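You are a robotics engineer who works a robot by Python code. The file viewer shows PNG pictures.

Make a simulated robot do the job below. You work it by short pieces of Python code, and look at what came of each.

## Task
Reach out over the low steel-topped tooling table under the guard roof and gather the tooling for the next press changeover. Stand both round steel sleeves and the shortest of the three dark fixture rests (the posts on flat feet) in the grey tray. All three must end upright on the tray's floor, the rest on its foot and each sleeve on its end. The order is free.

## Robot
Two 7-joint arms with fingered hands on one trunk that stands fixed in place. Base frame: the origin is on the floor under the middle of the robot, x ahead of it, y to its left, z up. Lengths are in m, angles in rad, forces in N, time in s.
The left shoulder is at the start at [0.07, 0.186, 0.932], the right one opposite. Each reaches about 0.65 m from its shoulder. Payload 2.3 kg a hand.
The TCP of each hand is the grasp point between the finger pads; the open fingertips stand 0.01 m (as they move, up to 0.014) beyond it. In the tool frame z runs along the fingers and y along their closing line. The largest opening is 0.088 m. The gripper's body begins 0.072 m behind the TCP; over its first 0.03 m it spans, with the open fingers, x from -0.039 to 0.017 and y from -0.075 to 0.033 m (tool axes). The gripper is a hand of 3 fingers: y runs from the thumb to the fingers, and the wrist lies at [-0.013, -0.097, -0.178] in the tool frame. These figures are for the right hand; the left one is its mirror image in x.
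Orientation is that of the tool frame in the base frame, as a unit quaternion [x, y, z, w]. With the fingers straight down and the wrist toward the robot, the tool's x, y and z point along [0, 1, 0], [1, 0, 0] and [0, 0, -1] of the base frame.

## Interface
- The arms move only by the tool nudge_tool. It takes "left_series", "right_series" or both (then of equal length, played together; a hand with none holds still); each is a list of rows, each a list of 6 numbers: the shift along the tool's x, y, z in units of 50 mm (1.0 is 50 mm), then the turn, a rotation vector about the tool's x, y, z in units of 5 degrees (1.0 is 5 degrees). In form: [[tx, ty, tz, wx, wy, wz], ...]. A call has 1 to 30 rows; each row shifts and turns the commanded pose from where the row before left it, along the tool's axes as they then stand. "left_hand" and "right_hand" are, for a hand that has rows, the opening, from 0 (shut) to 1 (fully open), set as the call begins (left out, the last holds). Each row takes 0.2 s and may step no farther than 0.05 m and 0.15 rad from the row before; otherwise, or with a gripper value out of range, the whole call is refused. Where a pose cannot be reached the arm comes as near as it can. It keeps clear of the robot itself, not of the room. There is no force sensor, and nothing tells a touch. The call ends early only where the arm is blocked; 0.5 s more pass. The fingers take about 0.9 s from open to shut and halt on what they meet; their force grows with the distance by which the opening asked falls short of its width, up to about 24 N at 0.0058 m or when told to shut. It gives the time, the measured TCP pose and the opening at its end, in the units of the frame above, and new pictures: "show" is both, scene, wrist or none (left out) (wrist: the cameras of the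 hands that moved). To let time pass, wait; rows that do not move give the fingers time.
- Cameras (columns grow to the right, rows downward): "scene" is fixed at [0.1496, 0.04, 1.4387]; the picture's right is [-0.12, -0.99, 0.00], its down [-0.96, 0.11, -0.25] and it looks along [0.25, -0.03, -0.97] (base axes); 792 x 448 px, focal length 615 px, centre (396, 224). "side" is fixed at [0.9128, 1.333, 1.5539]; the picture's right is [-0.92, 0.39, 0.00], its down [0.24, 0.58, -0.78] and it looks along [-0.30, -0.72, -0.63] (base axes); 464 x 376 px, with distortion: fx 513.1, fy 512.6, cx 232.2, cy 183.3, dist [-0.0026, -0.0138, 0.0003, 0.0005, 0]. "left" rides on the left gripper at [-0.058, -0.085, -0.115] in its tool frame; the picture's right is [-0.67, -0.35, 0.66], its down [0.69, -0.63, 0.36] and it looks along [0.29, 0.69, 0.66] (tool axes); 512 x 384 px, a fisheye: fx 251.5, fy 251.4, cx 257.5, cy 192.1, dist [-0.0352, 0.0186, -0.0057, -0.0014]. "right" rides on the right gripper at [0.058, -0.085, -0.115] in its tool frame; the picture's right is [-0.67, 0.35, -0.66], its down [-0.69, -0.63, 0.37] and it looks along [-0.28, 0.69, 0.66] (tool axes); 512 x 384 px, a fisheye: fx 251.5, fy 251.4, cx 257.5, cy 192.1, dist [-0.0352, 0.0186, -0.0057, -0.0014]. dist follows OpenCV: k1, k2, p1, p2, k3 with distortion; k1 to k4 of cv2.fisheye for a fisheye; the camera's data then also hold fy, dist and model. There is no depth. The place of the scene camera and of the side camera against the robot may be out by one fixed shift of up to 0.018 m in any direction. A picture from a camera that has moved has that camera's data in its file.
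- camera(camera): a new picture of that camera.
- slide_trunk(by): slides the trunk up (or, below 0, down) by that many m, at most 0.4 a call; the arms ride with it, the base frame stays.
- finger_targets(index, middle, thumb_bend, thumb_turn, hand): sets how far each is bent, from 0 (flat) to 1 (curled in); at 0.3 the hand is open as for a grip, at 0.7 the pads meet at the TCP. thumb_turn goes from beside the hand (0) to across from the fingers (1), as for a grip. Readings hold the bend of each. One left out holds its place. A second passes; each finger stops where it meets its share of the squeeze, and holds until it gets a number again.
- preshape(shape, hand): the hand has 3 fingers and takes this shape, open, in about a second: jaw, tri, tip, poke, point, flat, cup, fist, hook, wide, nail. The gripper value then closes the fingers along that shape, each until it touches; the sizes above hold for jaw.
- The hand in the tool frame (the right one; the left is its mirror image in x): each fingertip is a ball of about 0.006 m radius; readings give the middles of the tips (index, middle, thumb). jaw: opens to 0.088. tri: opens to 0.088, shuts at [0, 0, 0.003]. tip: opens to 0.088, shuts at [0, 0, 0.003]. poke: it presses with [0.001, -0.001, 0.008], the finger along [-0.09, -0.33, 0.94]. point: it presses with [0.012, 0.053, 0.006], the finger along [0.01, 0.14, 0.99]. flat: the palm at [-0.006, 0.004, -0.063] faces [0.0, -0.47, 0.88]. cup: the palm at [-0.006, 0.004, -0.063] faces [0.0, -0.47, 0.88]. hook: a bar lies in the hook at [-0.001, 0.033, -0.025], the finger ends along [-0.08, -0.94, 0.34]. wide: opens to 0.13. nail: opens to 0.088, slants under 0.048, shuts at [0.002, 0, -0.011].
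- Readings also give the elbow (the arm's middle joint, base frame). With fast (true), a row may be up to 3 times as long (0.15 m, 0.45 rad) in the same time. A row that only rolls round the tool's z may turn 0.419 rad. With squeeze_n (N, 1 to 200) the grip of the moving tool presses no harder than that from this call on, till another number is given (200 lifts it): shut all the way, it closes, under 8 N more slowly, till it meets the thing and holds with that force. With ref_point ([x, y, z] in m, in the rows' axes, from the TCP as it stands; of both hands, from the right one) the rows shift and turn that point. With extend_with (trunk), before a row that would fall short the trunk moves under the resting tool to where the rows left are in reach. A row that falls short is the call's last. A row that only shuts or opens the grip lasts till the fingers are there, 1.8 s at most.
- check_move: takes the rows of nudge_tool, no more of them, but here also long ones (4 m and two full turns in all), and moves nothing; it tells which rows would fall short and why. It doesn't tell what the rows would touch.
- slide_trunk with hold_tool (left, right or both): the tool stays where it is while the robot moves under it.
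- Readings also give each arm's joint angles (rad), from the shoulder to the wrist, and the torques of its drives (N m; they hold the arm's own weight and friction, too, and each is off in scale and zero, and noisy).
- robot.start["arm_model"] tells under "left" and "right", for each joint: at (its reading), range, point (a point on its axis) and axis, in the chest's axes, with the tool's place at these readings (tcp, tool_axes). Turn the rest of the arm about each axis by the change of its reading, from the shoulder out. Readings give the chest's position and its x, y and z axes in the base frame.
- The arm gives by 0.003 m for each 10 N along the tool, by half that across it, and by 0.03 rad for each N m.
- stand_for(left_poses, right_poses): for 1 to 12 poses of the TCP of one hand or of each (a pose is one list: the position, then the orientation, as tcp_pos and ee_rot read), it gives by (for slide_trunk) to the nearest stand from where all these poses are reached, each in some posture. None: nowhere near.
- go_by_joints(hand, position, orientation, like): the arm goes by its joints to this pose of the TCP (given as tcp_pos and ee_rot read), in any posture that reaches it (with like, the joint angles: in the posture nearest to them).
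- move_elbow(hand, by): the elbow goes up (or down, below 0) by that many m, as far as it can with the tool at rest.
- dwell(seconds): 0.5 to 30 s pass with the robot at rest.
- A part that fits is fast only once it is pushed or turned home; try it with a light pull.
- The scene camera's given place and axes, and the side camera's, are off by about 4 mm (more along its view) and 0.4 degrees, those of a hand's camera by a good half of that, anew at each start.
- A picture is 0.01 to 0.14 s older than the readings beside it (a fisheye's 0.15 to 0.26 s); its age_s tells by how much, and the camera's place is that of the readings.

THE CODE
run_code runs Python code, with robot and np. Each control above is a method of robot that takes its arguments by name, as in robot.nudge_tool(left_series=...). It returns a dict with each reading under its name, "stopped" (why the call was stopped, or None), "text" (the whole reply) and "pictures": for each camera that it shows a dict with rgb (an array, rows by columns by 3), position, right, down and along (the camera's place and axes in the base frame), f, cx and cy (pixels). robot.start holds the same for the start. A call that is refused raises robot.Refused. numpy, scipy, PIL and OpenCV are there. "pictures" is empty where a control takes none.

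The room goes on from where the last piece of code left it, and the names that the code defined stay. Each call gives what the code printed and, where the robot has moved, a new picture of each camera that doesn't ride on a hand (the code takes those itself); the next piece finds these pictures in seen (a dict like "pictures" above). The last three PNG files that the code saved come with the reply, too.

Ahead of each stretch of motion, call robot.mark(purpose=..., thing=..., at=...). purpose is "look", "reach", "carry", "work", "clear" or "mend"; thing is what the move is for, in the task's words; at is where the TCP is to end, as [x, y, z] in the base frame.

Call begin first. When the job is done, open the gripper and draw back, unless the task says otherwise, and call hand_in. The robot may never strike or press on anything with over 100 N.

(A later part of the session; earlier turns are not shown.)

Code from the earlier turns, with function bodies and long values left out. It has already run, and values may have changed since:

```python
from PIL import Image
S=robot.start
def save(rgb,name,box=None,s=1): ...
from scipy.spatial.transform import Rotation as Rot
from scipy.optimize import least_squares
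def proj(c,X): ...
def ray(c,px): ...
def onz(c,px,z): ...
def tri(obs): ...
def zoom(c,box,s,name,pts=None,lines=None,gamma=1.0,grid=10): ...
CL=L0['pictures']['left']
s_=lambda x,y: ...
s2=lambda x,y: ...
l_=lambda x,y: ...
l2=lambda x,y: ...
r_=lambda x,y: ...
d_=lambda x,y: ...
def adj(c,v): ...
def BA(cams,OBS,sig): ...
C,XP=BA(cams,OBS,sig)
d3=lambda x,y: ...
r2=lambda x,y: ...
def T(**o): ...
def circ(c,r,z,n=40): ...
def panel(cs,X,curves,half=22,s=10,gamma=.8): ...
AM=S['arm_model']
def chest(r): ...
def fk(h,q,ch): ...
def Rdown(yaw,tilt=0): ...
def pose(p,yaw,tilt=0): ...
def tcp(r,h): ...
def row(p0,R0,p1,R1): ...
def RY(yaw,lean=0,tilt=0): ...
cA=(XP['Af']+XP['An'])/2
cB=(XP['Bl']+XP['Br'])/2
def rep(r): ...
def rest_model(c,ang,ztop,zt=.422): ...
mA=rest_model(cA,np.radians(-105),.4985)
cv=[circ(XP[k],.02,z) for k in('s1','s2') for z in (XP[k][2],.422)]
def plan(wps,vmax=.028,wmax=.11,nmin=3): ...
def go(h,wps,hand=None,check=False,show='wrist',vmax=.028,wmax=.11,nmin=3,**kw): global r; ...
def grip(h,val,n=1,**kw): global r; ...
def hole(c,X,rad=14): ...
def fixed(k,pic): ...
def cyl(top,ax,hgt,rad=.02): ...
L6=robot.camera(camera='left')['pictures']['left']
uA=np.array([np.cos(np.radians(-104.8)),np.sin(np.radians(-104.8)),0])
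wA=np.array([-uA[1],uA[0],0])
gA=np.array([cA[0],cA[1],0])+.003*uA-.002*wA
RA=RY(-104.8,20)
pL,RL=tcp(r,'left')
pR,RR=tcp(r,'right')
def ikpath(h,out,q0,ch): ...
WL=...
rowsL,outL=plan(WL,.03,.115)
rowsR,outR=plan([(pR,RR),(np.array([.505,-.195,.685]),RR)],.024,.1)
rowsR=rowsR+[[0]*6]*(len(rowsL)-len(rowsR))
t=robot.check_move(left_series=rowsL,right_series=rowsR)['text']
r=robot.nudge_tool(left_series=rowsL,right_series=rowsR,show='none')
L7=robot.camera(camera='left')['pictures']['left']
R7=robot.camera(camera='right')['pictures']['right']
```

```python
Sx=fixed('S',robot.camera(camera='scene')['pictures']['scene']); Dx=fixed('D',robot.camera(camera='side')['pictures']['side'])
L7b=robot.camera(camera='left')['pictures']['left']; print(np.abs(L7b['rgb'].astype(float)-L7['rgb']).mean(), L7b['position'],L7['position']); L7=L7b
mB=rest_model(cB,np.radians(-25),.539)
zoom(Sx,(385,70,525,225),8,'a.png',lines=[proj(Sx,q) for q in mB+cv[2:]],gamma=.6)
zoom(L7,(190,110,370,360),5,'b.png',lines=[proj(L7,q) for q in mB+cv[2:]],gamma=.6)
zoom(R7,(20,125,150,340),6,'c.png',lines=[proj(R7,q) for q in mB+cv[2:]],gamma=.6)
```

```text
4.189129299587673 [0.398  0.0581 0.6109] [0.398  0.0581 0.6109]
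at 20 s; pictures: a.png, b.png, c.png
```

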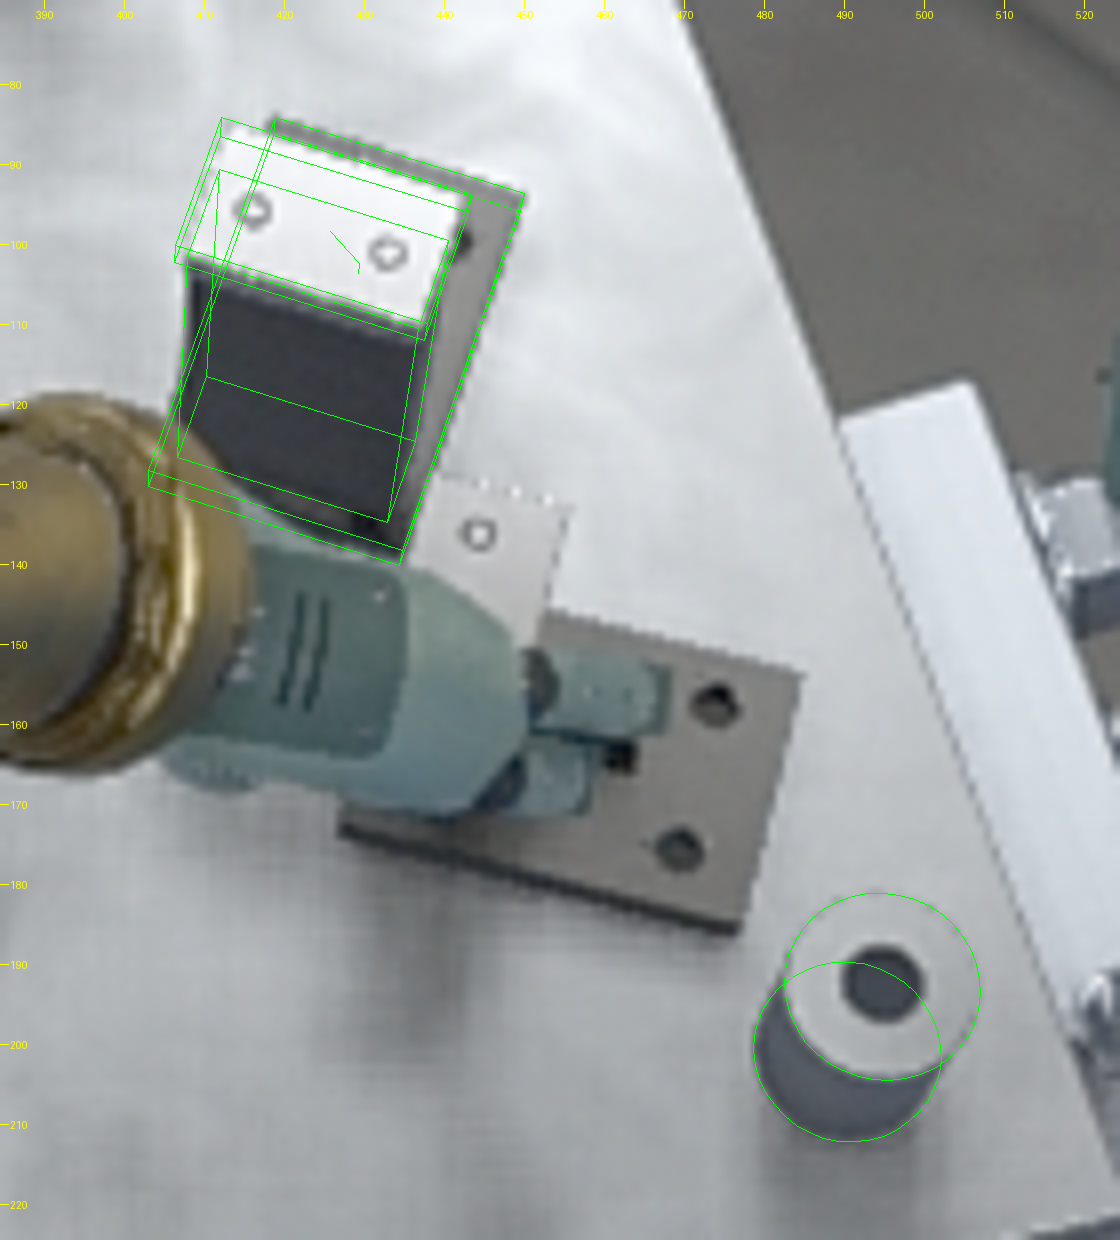

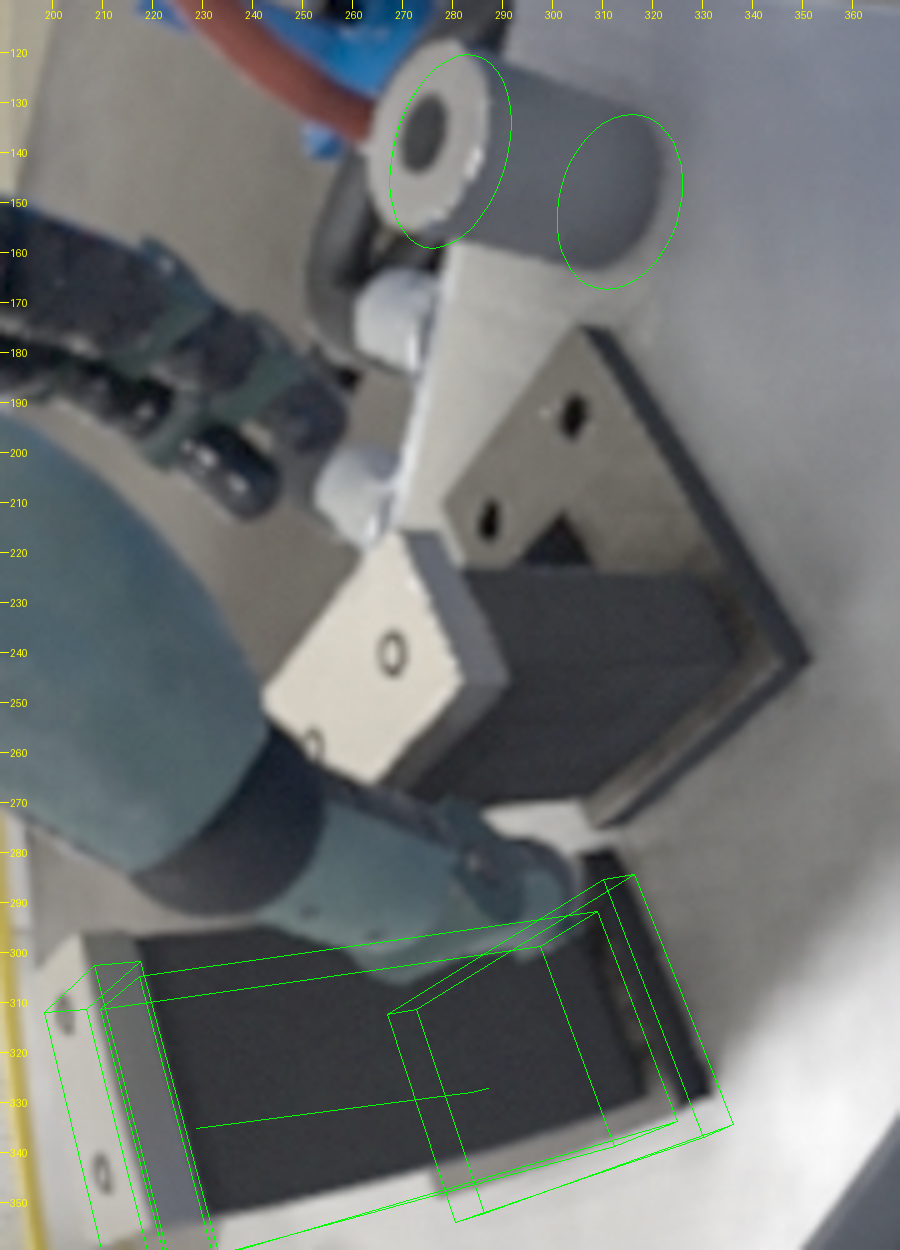

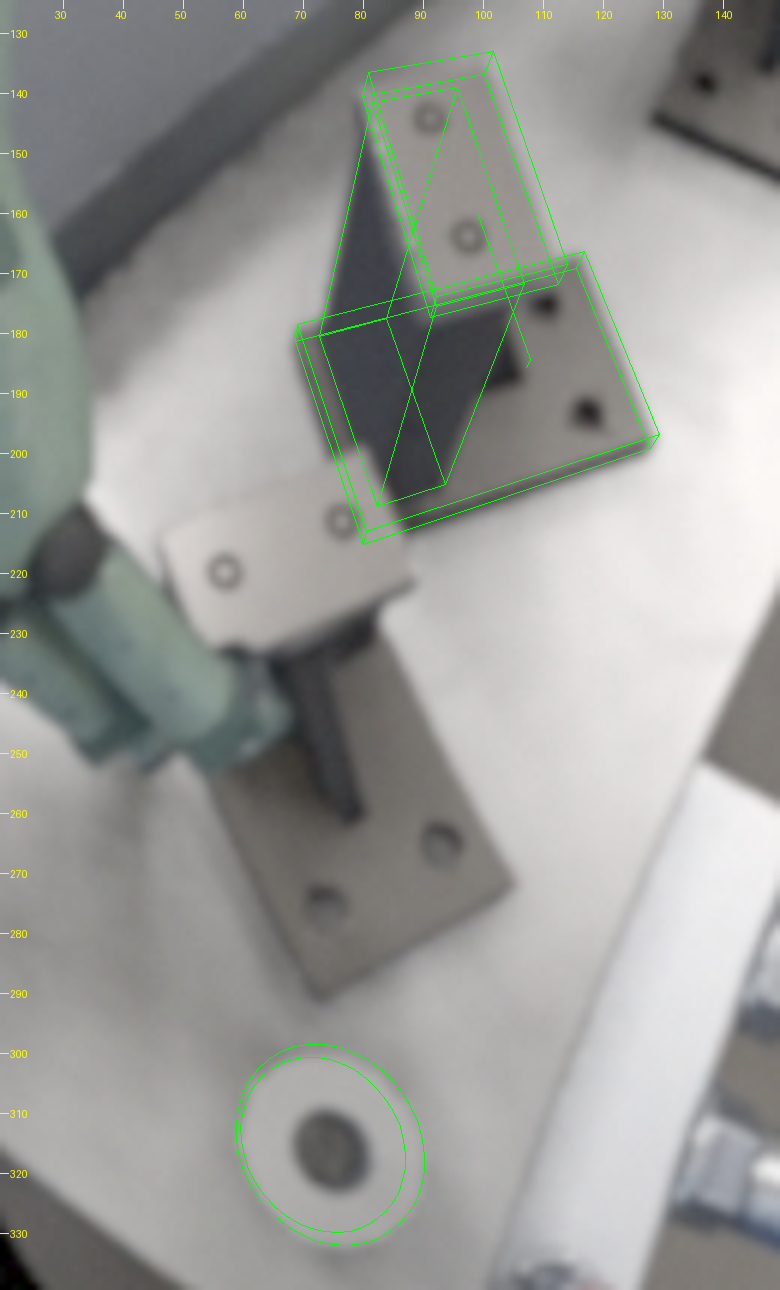

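```python
cr=lambda x0,y0,s:(lambda x,y:np.array([x0+x/s-.5,y0+y/s-.5]))
a_=cr(385,70,8); b_=cr(190,110,5); c_=cr(20,125,6)
Z={'Af':(.0139,0,.4985),'An':(-.0139,0,.4985),'Ahf':(.0167,.0575,.4315),'Ahn':(-.0167,.0575,.4315)}  # (w,u,z)
def Apt(x,k):
    u=np.array([np.cos(x[2]),np.sin(x[2]),0]); w=np.array([-u[1],u[0],0]); a=Z[k]
    return np.array([x[0],x[1],a[2]])+a[0]*w+a[1]*u
x0=[cA[0],cA[1],np.radians(-104.8)]
for k in Z: print(k,Apt(x0,k).round(4),XP[k].round(4))
ob={'S':{'Af':a_(479,535),'Ahf':a_(715,704),'Ahn':a_(680,850),'s2':a_(884,984)},
    'L':{'An':b_(392,653),'Af':b_(311,746),'Ahf':b_(489,521),'Ahn':b_(573,415),'s2':b_(424,134),'Br':b_(66,1014),'Bl':b_(102,1173)},
    'R':{'Af':c_(342,521),'An':c_(225,572),'Ahf':c_(441,844),'Ahn':c_(324,905),'s2':c_(331,1151),'Bl':c_(430,119),'Br':c_(468,236)}}
def res(x,pr=False):
    cs={'S':Sx,'L':adj(L7,x[3:9]),'R':adj(R7,x[9:15])}; o=[]
    for c in ob:
        for k,p in ob[c].items():
            e=proj(cs[c],Apt(x,k) if k in Z else XP[k])[0]-p; o+=list(e/.5)
            if pr: print(c,k,e.round(1))
    return np.r_[o,x[3:6]/.004,x[6:9]/.01,x[9:12]/.004,x[12:15]/.01]
o=least_squares(res,np.r_[x0,np.zeros(12)]); res(o.x,True); xA=o.x[:3]
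print('A',xA[:2].round(4),np.degrees(xA[2]),'L adj',o.x[3:6].round(4),np.degrees(o.x[6:9]).round(2),'R adj',o.x[9:12].round(4),np.degrees(o.x[12:15]).round(2))
L7a=adj(L7,o.x[3:9]); R7a=adj(R7,o.x[9:15])
p,R=tcp(r,'left'); tips=[p+R@np.array(f) for f in r['left_fingertips']]; print(np.round(tips,4))
mA2=rest_model(xA[:2],xA[2],.4985)
zoom(L7a,(190,110,370,360),5,'b.png',lines=[proj(L7a,q) for q in mA2+cv[2:]],pts=proj(L7,tips),gamma=.6)
zoom(R7a,(0,170,130,300),9,'c.png',lines=[proj(R7a,q) for q in mA2],pts=proj(R7a,tips),gamma=.6)
zoom(Dx,(160,105,240,185),14,'a.png',lines=[proj(Dx,q) for q in mA2],pts=proj(Dx,tips+[p+R@np.array([.013,-.097,-.178])]),gamma=.6)
```

```text
Af [ 0.4842 -0.0503  0.4985] [ 0.4841 -0.0503  0.4987]
An [ 0.4573 -0.0432  0.4985] [ 0.4573 -0.0432  0.4978]
Ahf [ 0.4722 -0.1066  0.4315] [ 0.4705 -0.1061  0.4357]
Ahn [ 0.4399 -0.0981  0.4315] [ 0.4384 -0.0976  0.4332]
S Af [ 0.1 -0.1]
S Ahf [0.3 0.5]
S Ahn [0.1 0. ]
S s2 [-0.2  0.3]
L An [0.2 0.1]
L Af [0.6 0.1]
L Ahf [ 0.2 -0.1]
L Ahn [-0.3  0.6]
L s2 [-0.3 -0.4]
L Br [-0.4  0. ]
L Bl [-0.  -0.1]
R Af [0.1 0.3]
R An [ 0.1 -0.1]
R Ahf [-0.1  0. ]
R Ahn [0.3 0.2]
R s2 [-0.2 -0.2]
R Bl [-0.1 -0.2]
R Br [ 0. -0.]
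A [ 0.4987 -0.0718] -111.7665599729074 L adj [ 0.0006  0.0073 -0.0014] [ 0.14 -0.05  0.23] R adj [0.0004 0.0007 0.0011] [-0.03 -0.1  -0.2 ]
[[ 0.4531 -0.0844  0.5172]
 [ 0.4668 -0.0872  0.5223]
 [ 0.4786 -0.0085  0.5191]]
at 20 s; pictures: b.png, c.png, a.png
```

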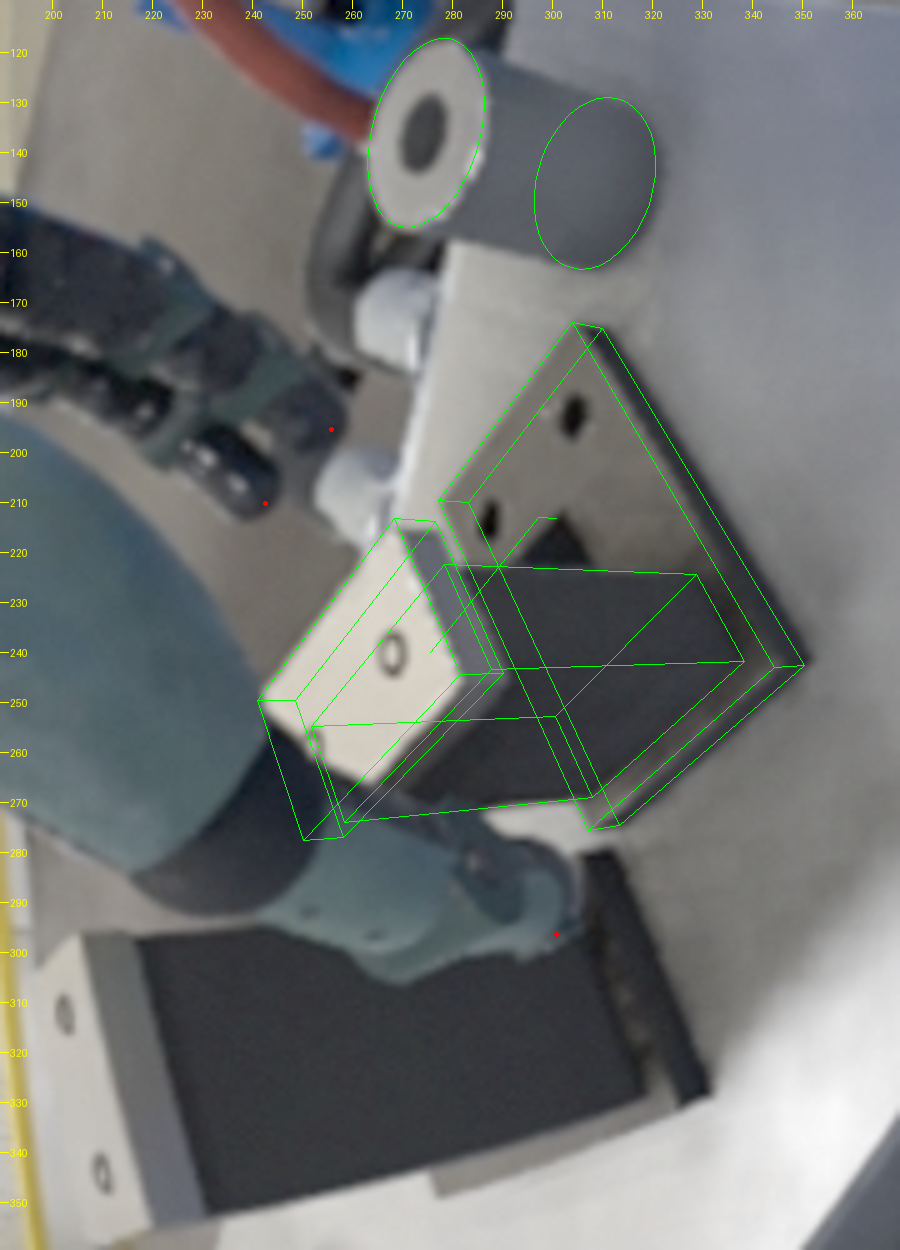

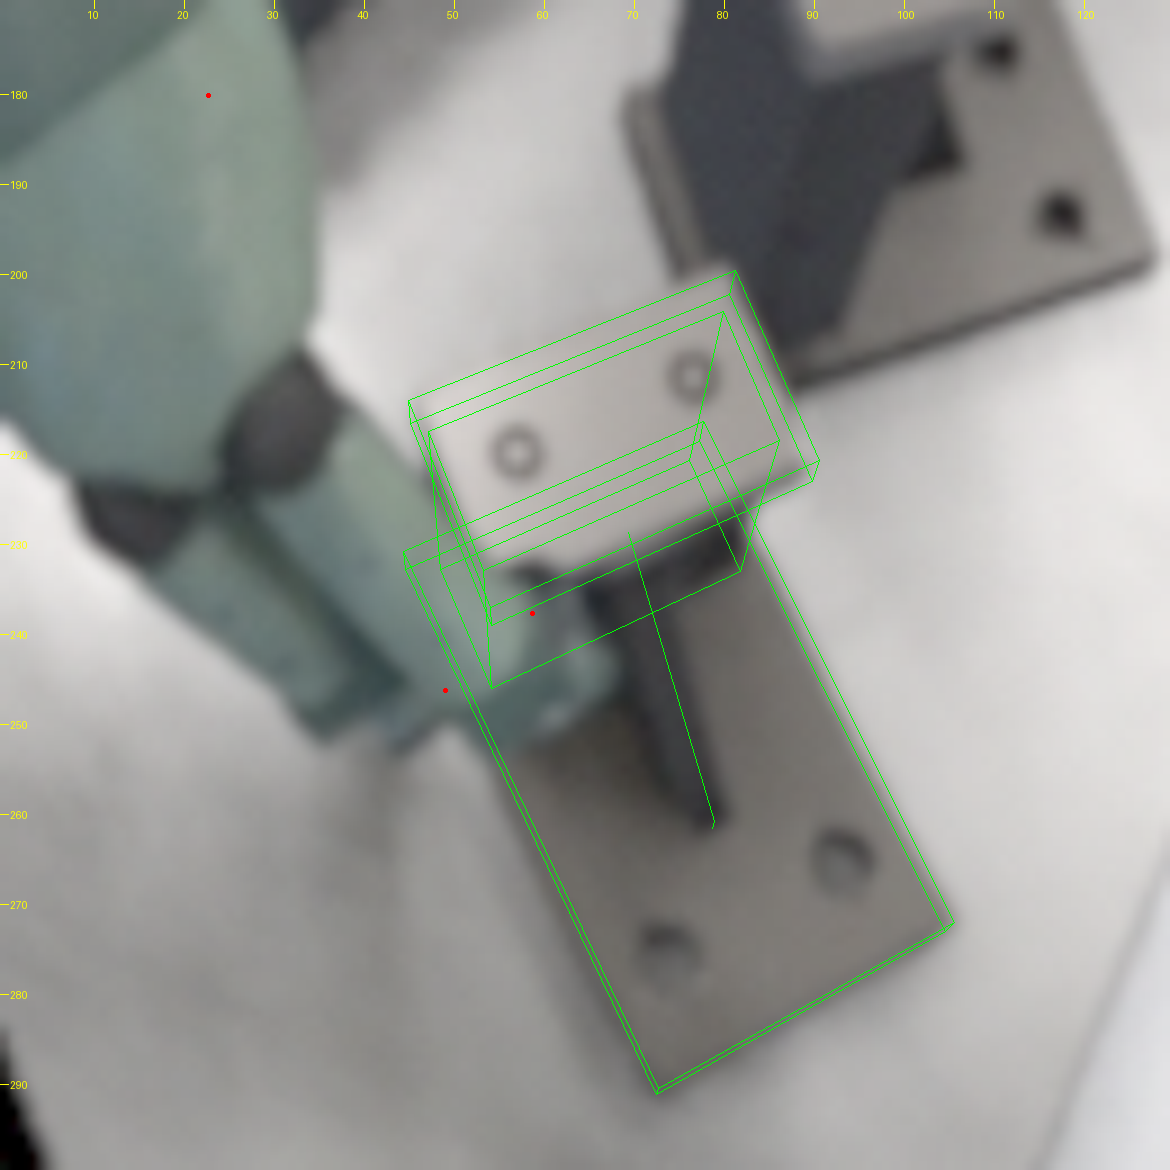

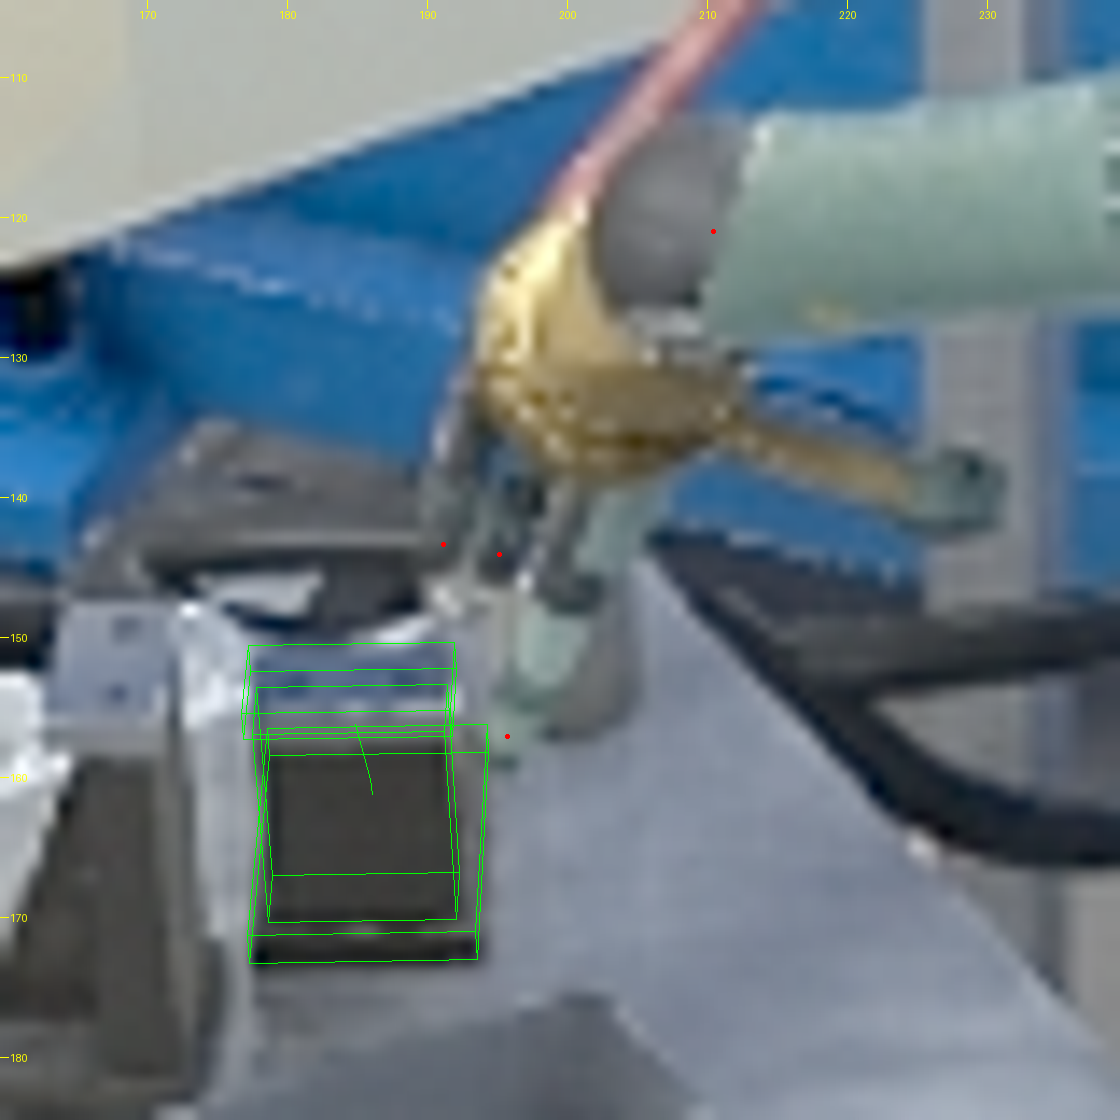

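```python
dL=np.array([.001,.007,-.0015])
yawA=np.degrees(xA[2]); uA=np.array([np.cos(xA[2]),np.sin(xA[2]),0]); wA=np.array([-uA[1],uA[0],0])
gA=np.array([xA[0],xA[1],0])+.003*uA-.003*wA-dL; print(gA)
p,R=tcp(r,'left')
for lean in (22,25,28,31,34,37):
    Rg=RY(yawA,lean)
    t=robot.check_move(left_series=[row(p,R,gA+[0,0,.525],Rg),row(gA+[0,0,.525],Rg,gA+[0,0,.48],Rg)])['text']; print(lean,t[:260].replace('\n',' | '))
```

```text
[ 0.49381054 -0.0804591   0.0015    ]
22 every row is in reach | left fingertips at the last pose, as now bent (base frame): [[0.477, -0.115, 0.475], [0.49, -0.12, 0.482], [0.51, -0.043, 0.478]]
25 every row is in reach | left fingertips at the last pose, as now bent (base frame): [[0.478, -0.115, 0.475], [0.49, -0.12, 0.482], [0.511, -0.043, 0.478]]
28 every row is in reach | left fingertips at the last pose, as now bent (base frame): [[0.478, -0.115, 0.475], [0.49, -0.12, 0.483], [0.511, -0.043, 0.479]]
31 every row is in reach | left fingertips at the last pose, as now bent (base frame): [[0.478, -0.116, 0.475], [0.49, -0.12, 0.484], [0.511, -0.043, 0.479]]
34 every row is in reach | left fingertips at the last pose, as now bent (base frame): [[0.479, -0.116, 0.475], [0.49, -0.12, 0.484], [0.511, -0.044, 0.479]]
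37 every row is in reach | left fingertips at the last pose, as now bent (base frame): [[0.479, -0.116, 0.475], [0.489, -0.12, 0.485], [0.511, -0.044, 0.479]]
at 20 s; pictures: scene, side
```

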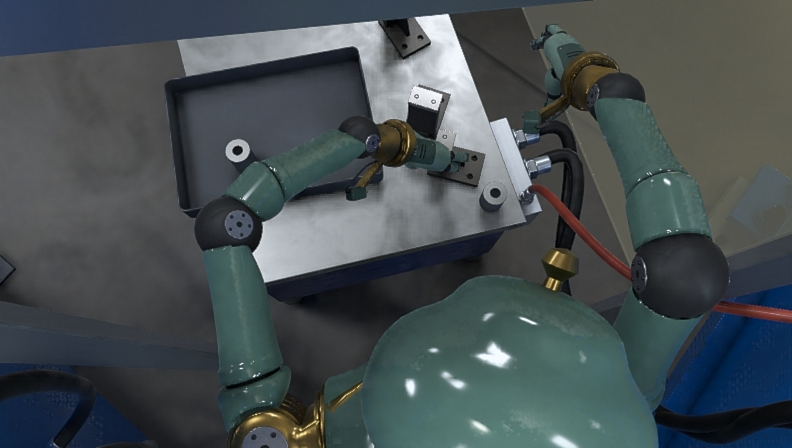

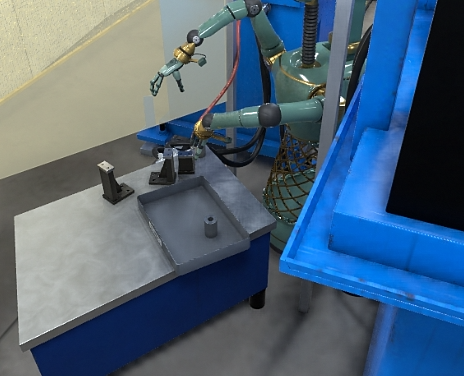

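```python
RA=RY(yawA,26)
W=[(gA+[-.006,.007,.522],RY(yawA+1.5,25)),(gA+[0,0,.507],RA),(gA+[0,0,.4825],RA)]
go('left',W,check=True,vmax=.016)
robot.mark(purpose='reach',thing='the shortest fixture rest',at=[float(gA[0]),float(gA[1]),.484])
go('left',W,vmax=.016,show='none')
L8=robot.camera(camera='left')['pictures']['left']; R8=robot.camera(camera='right')['pictures']['right']
p,R=tcp(r,'left'); tips=[p+R@np.array(f) for f in r['left_fingertips']]; print(np.round(tips,4))
L8a=adj(L8,o.x[3:9]); R8a=adj(R8,o.x[9:15])
zoom(L8a,(150,110,370,360),5,'b.png',lines=[proj(L8a,q) for q in mA2+cv[2:]],pts=proj(L8,tips),gamma=.6)
zoom(R8a,(0,170,130,300),9,'c.png',lines=[proj(R8a,q) for q in mA2],pts=proj(R8a,np.array(tips)+dL),gamma=.6)
```

```text
8 rows; max step 0.01439603776169306 0.046685155073349756
[[0.466, -0.048, 0.522], [0.47, -0.052, 0.522], [0.478, -0.061, 0.523], [0.485, -0.071, 0.523], [0.492, -0.078, 0.519], [0.494, -0.08, 0.505], [0.494, -0.08, 0.494], [0.494, -0.08, 0.486], [0.494, -0.08, 0.484]]
every row is in reach
left fingertips at the last pose, as now bent (base frame): [[0.478, -0.115, 0.478], [0.49, -0.12, 0.485], [0.511, -0.043, 0.481]]
t 22.2 stopped None chest [0.0261, 0.0, 0.7336] [0.9994, 0.0001, -0.0344]
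left [ 0.4946 -0.0808  0.4823] y [-0.373 -0.928  0.004] z [ 0.401 -0.165 -0.901] w 0.0658 elbow [0.3005, 0.1761, 0.7279] 
   q [1.595, 0.035, 1.121, 0.955, -0.625, -0.628, -1.677] tq [5.4, 0.18, 2.14, -0.58, 0.19, 0.22, 0.06] 
   tips [[-0.0047, 0.039, 0.0031], [0.0102, 0.0381, 0.0031], [0.0004, -0.0409, 0.0031]]
right [ 0.5019 -0.1961  0.6832] y [0.996 0.001 0.088] z [ 0.088  0.014 -0.996] w 0.0876 elbow [0.1647, -0.1942, 0.9396] 
   q [2.82, 0.03, -0.08, 1.735, 0.22, -0.325, -0.264] tq [5.69, -2.19, -0.1, -2.65, -0.1, 0.76, 0.15] 
   tips [[0.0053, 0.0491, 0.0016], [-0.0086, 0.05, 0.0036], [0.0, -0.05, 0.0016]]
[[ 0.4773 -0.1159  0.4776]
 [ 0.4901 -0.1201  0.4841]
 [ 0.5115 -0.0435  0.4795]]
at 22 s; pictures: scene, side, b.png, c.png
```

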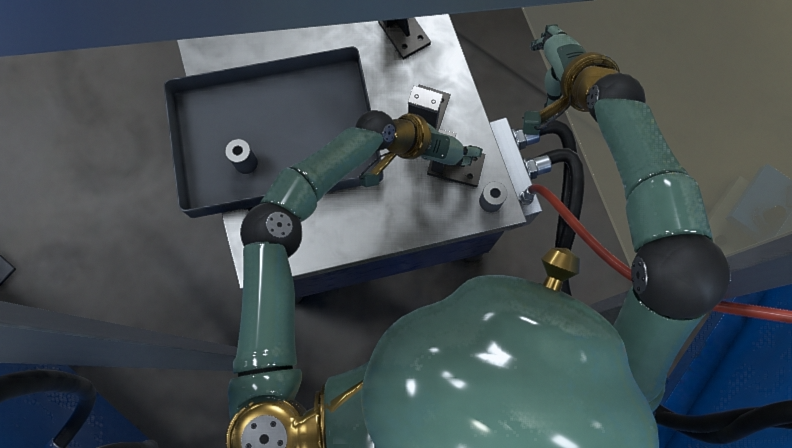

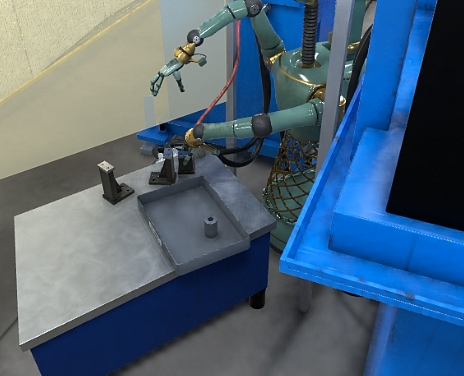

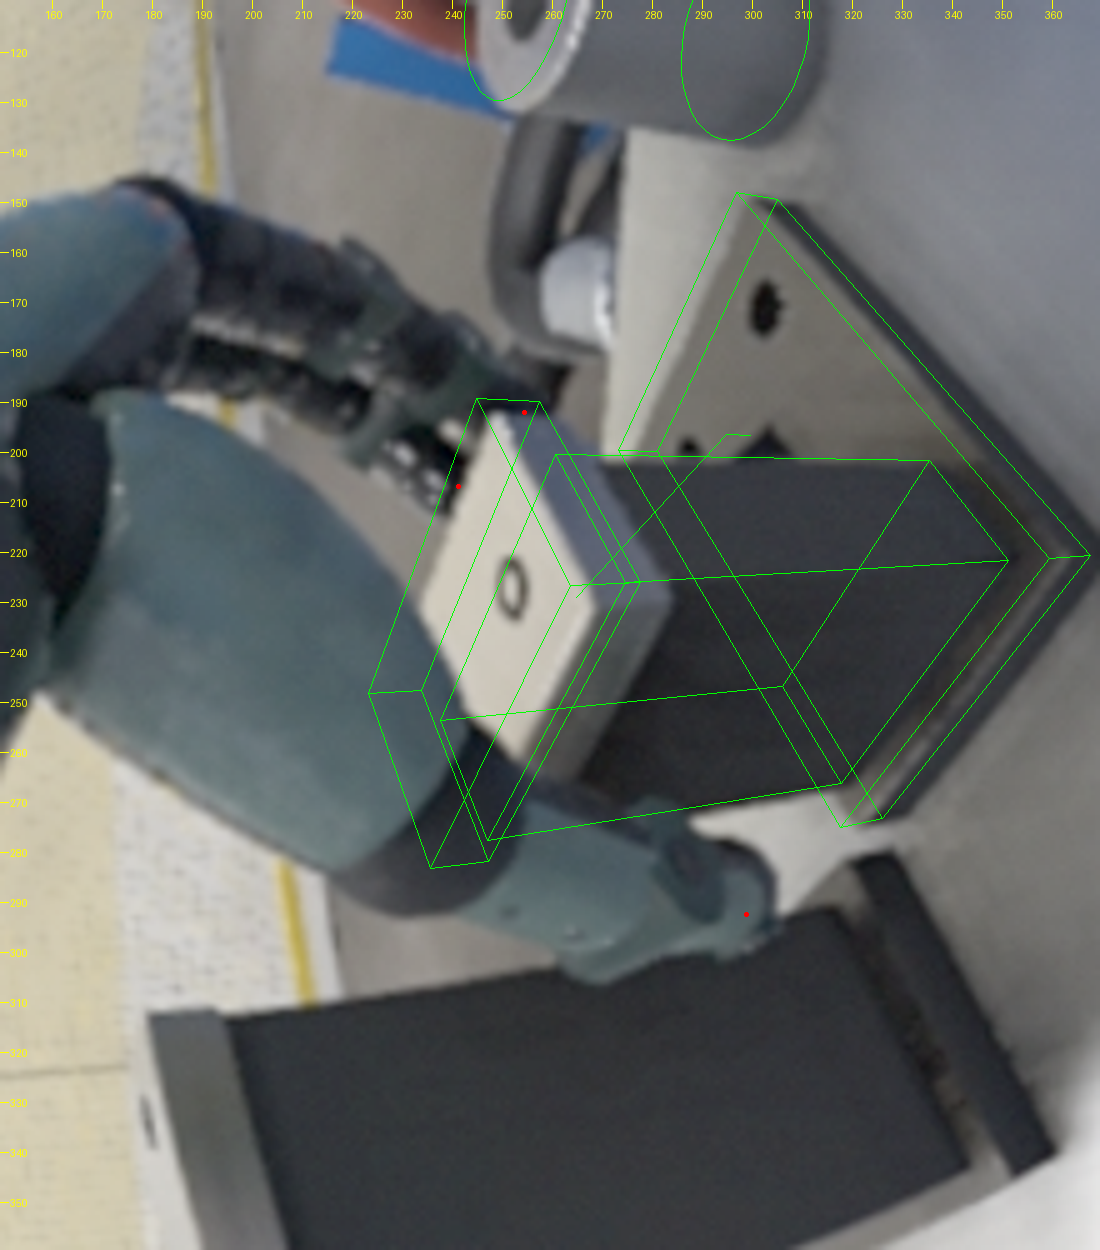

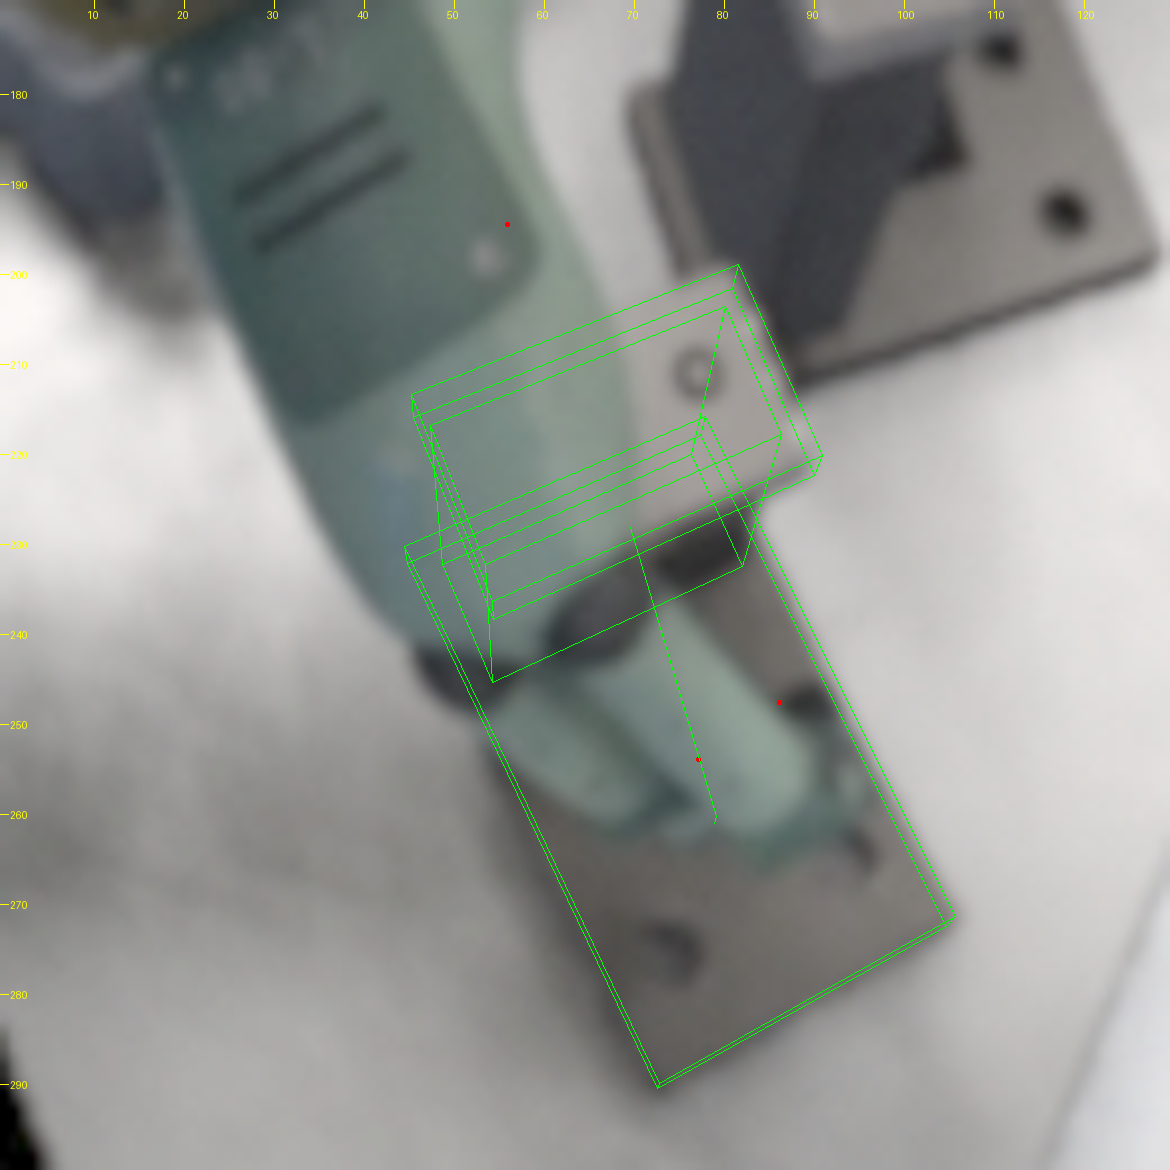

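```python
b_=cr(150,110,5)
def Aw(w,u,z): return np.array([xA[0],xA[1],z])+w*wA+u*uA
hs2=hole(L8,onz(L8,(255,110),.47),10)[0]; print(hs2)
pp=[(Apt(xA,'An'),b_(512,587)),(Apt(xA,'Ahn'),b_(765,308)),(XP['s2'],hs2),(XP['Br'],b_(148,1120)),(Aw(.029,-.015,.422),b_(900,820)),(Aw(-.029,.074,.431),b_(752,198)),(Aw(-.0255,-.012,.4985),b_(596,606))]
def pnp(c,pp):
    f=lambda x:np.r_[np.concatenate([(proj(adj(c,x),X)[0]-q)/.7 for X,q in pp]),x[:3]/.005,x[3:]/.01]
    s=least_squares(f,np.zeros(6)); print('adj',s.x[:3].round(4),np.degrees(s.x[3:]).round(2),'res',(f(s.x)[:-6]*.7).round(1)); return adj(c,s.x)
L8a=pnp(L8,pp)
# nominal camera mount in the tool frame
def camR(c): return np.c_[c['right'],c['down'],c['along']]
p0,R0_=tcp(S,'left'); mp=R0_.T@(CL['position']-p0); mR=R0_.T@camR(CL); print(mp.round(4))
def tool_from(c):
    R=camR(c)@mR.T; return c['position']-R@mp,R
pt,Rt=tool_from(L8a); print('true tcp',pt.round(4),'read',p,Rt.round(3))
toA=lambda X:np.array([(X-Aw(0,0,0))@wA,(X-Aw(0,0,0))@uA,X[2]]).round(4)
print('tcp (w,u,z)',toA(pt),[toA(pt+Rt@np.array(f)) for f in r['left_fingertips']])
print('by reading',toA(p))
zoom(L8a,(150,80,380,360),4,'b.png',lines=[proj(L8a,q) for q in mA2+cv[2:]+mB],pts=proj(L8a,[pt+Rt@np.array(f) for f in r['left_fingertips']]),gamma=.6)
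```

```text
[255.55395683 108.38848921]
adj [-0.0005  0.0065  0.0006] [-0.03 -0.18  0.38] res [ 0.7  1.   0.3  0.6 -0.  -0.7  0.4  0.4 -0.6  0.3 -0.  -0.1 -0.7 -1.3]
[-0.0595 -0.0846 -0.1145]
true tcp [ 0.4975 -0.0728  0.4837] read [ 0.4946 -0.0808  0.4823] [[ 0.838 -0.366  0.405]
 [-0.328 -0.931 -0.163]
 [ 0.436  0.004 -0.9  ]]
tcp (w,u,z) [-0.0007  0.0014  0.4837] [array([-0.0034,  0.0405,  0.479 ]), array([0.01  , 0.0395, 0.4855]), array([ 0.0008, -0.0395,  0.4809])]
by reading [-0.0005  0.0099  0.4823]
at 22 s; pictures: b.png
```

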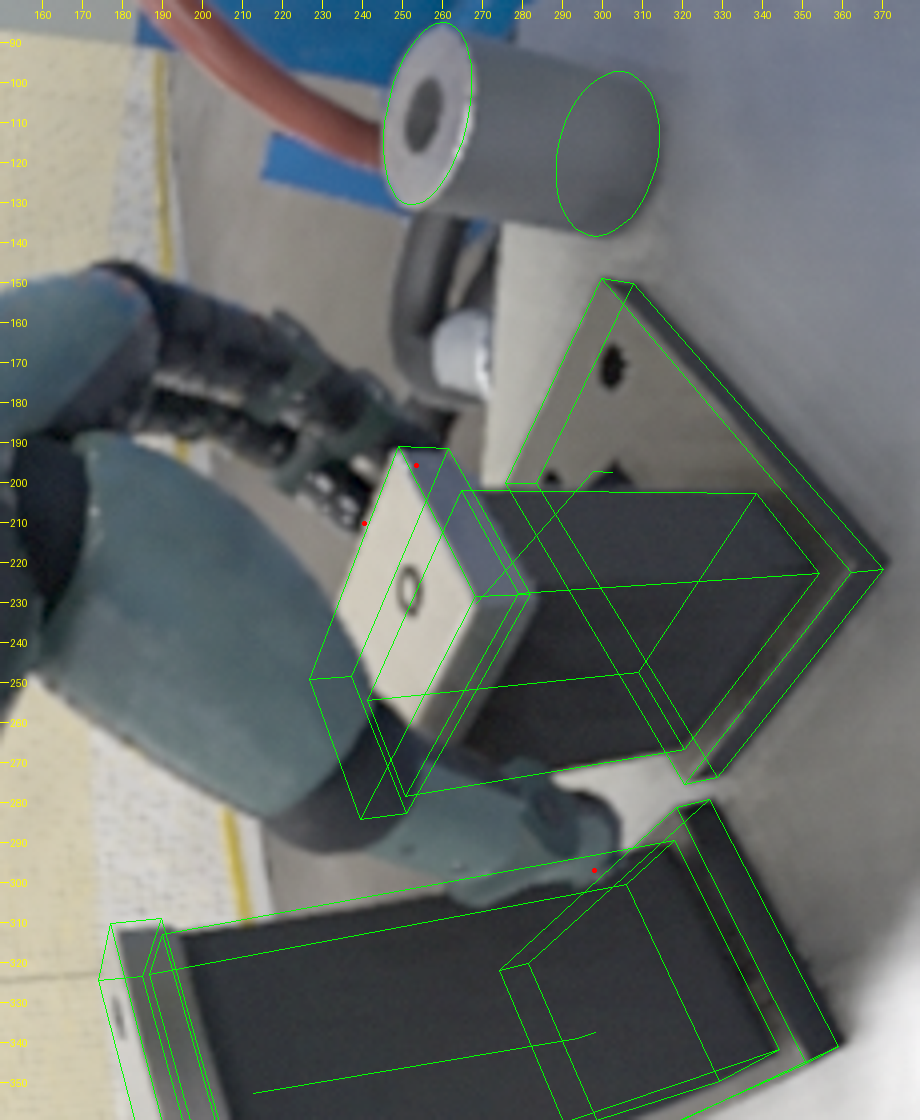

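```python
d=R.T@(-.002*wA+.001*uA+np.array([0,0,-.003]))/.05
r=robot.nudge_tool(left_series=[list(map(float,d))+[0,0,0]]+[[0]*6]*5,left_hand=0,show='none'); rep(r); print(r['left_bend'])
L9=robot.camera(camera='left')['pictures']['left']; R9=robot.camera(camera='right')['pictures']['right']
a=zoom(L8,(150,110,390,340),4,None,gamma=.6,grid=20); b=zoom(L9,(150,110,390,340),4,None,gamma=.6,grid=20)
Image.fromarray(np.hstack([np.array(a),np.array(b)])).save('a.png')
R9a=adj(R9,o.x[9:15]); zoom(R9a,(0,170,130,300),8,'c.png',lines=[proj(R9a,q) for q in mA2],gamma=.6)
```

```text
t 23.9 stopped None chest [0.0262, 0.0001, 0.7336] [0.9994, 0.0001, -0.0344]
left [ 0.4927 -0.0803  0.481 ] y [-0.373 -0.928  0.004] z [ 0.401 -0.165 -0.901] w 0.0283 elbow [0.2994, 0.1767, 0.7291] 
   q [1.593, 0.037, 1.115, 0.965, -0.627, -0.616, -1.674] tq [5.38, 0.21, 2.47, -0.46, 0.29, 0.17, 0.04] 
   tips [[-0.0049, 0.0189, 0.0034], [0.0102, 0.0165, 0.0032], [0.0002, -0.0226, 0.0029]]
right [ 0.502  -0.196   0.6832] y [0.996 0.001 0.088] z [ 0.088  0.014 -0.996] w 0.0876 elbow [0.1647, -0.1942, 0.9396] 
   q [2.82, 0.03, -0.082, 1.735, 0.22, -0.325, -0.264] tq [5.58, -2.19, -0.11, -2.54, -0.07, 0.77, 0.15] 
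   tips [[0.0053, 0.0491, 0.0016], [-0.0086, 0.05, 0.0036], [0.0, -0.05, 0.0016]]
[0.58, 0.6, 0.55, 1.0]
at 24 s; pictures: scene, side, a.png, c.png
```

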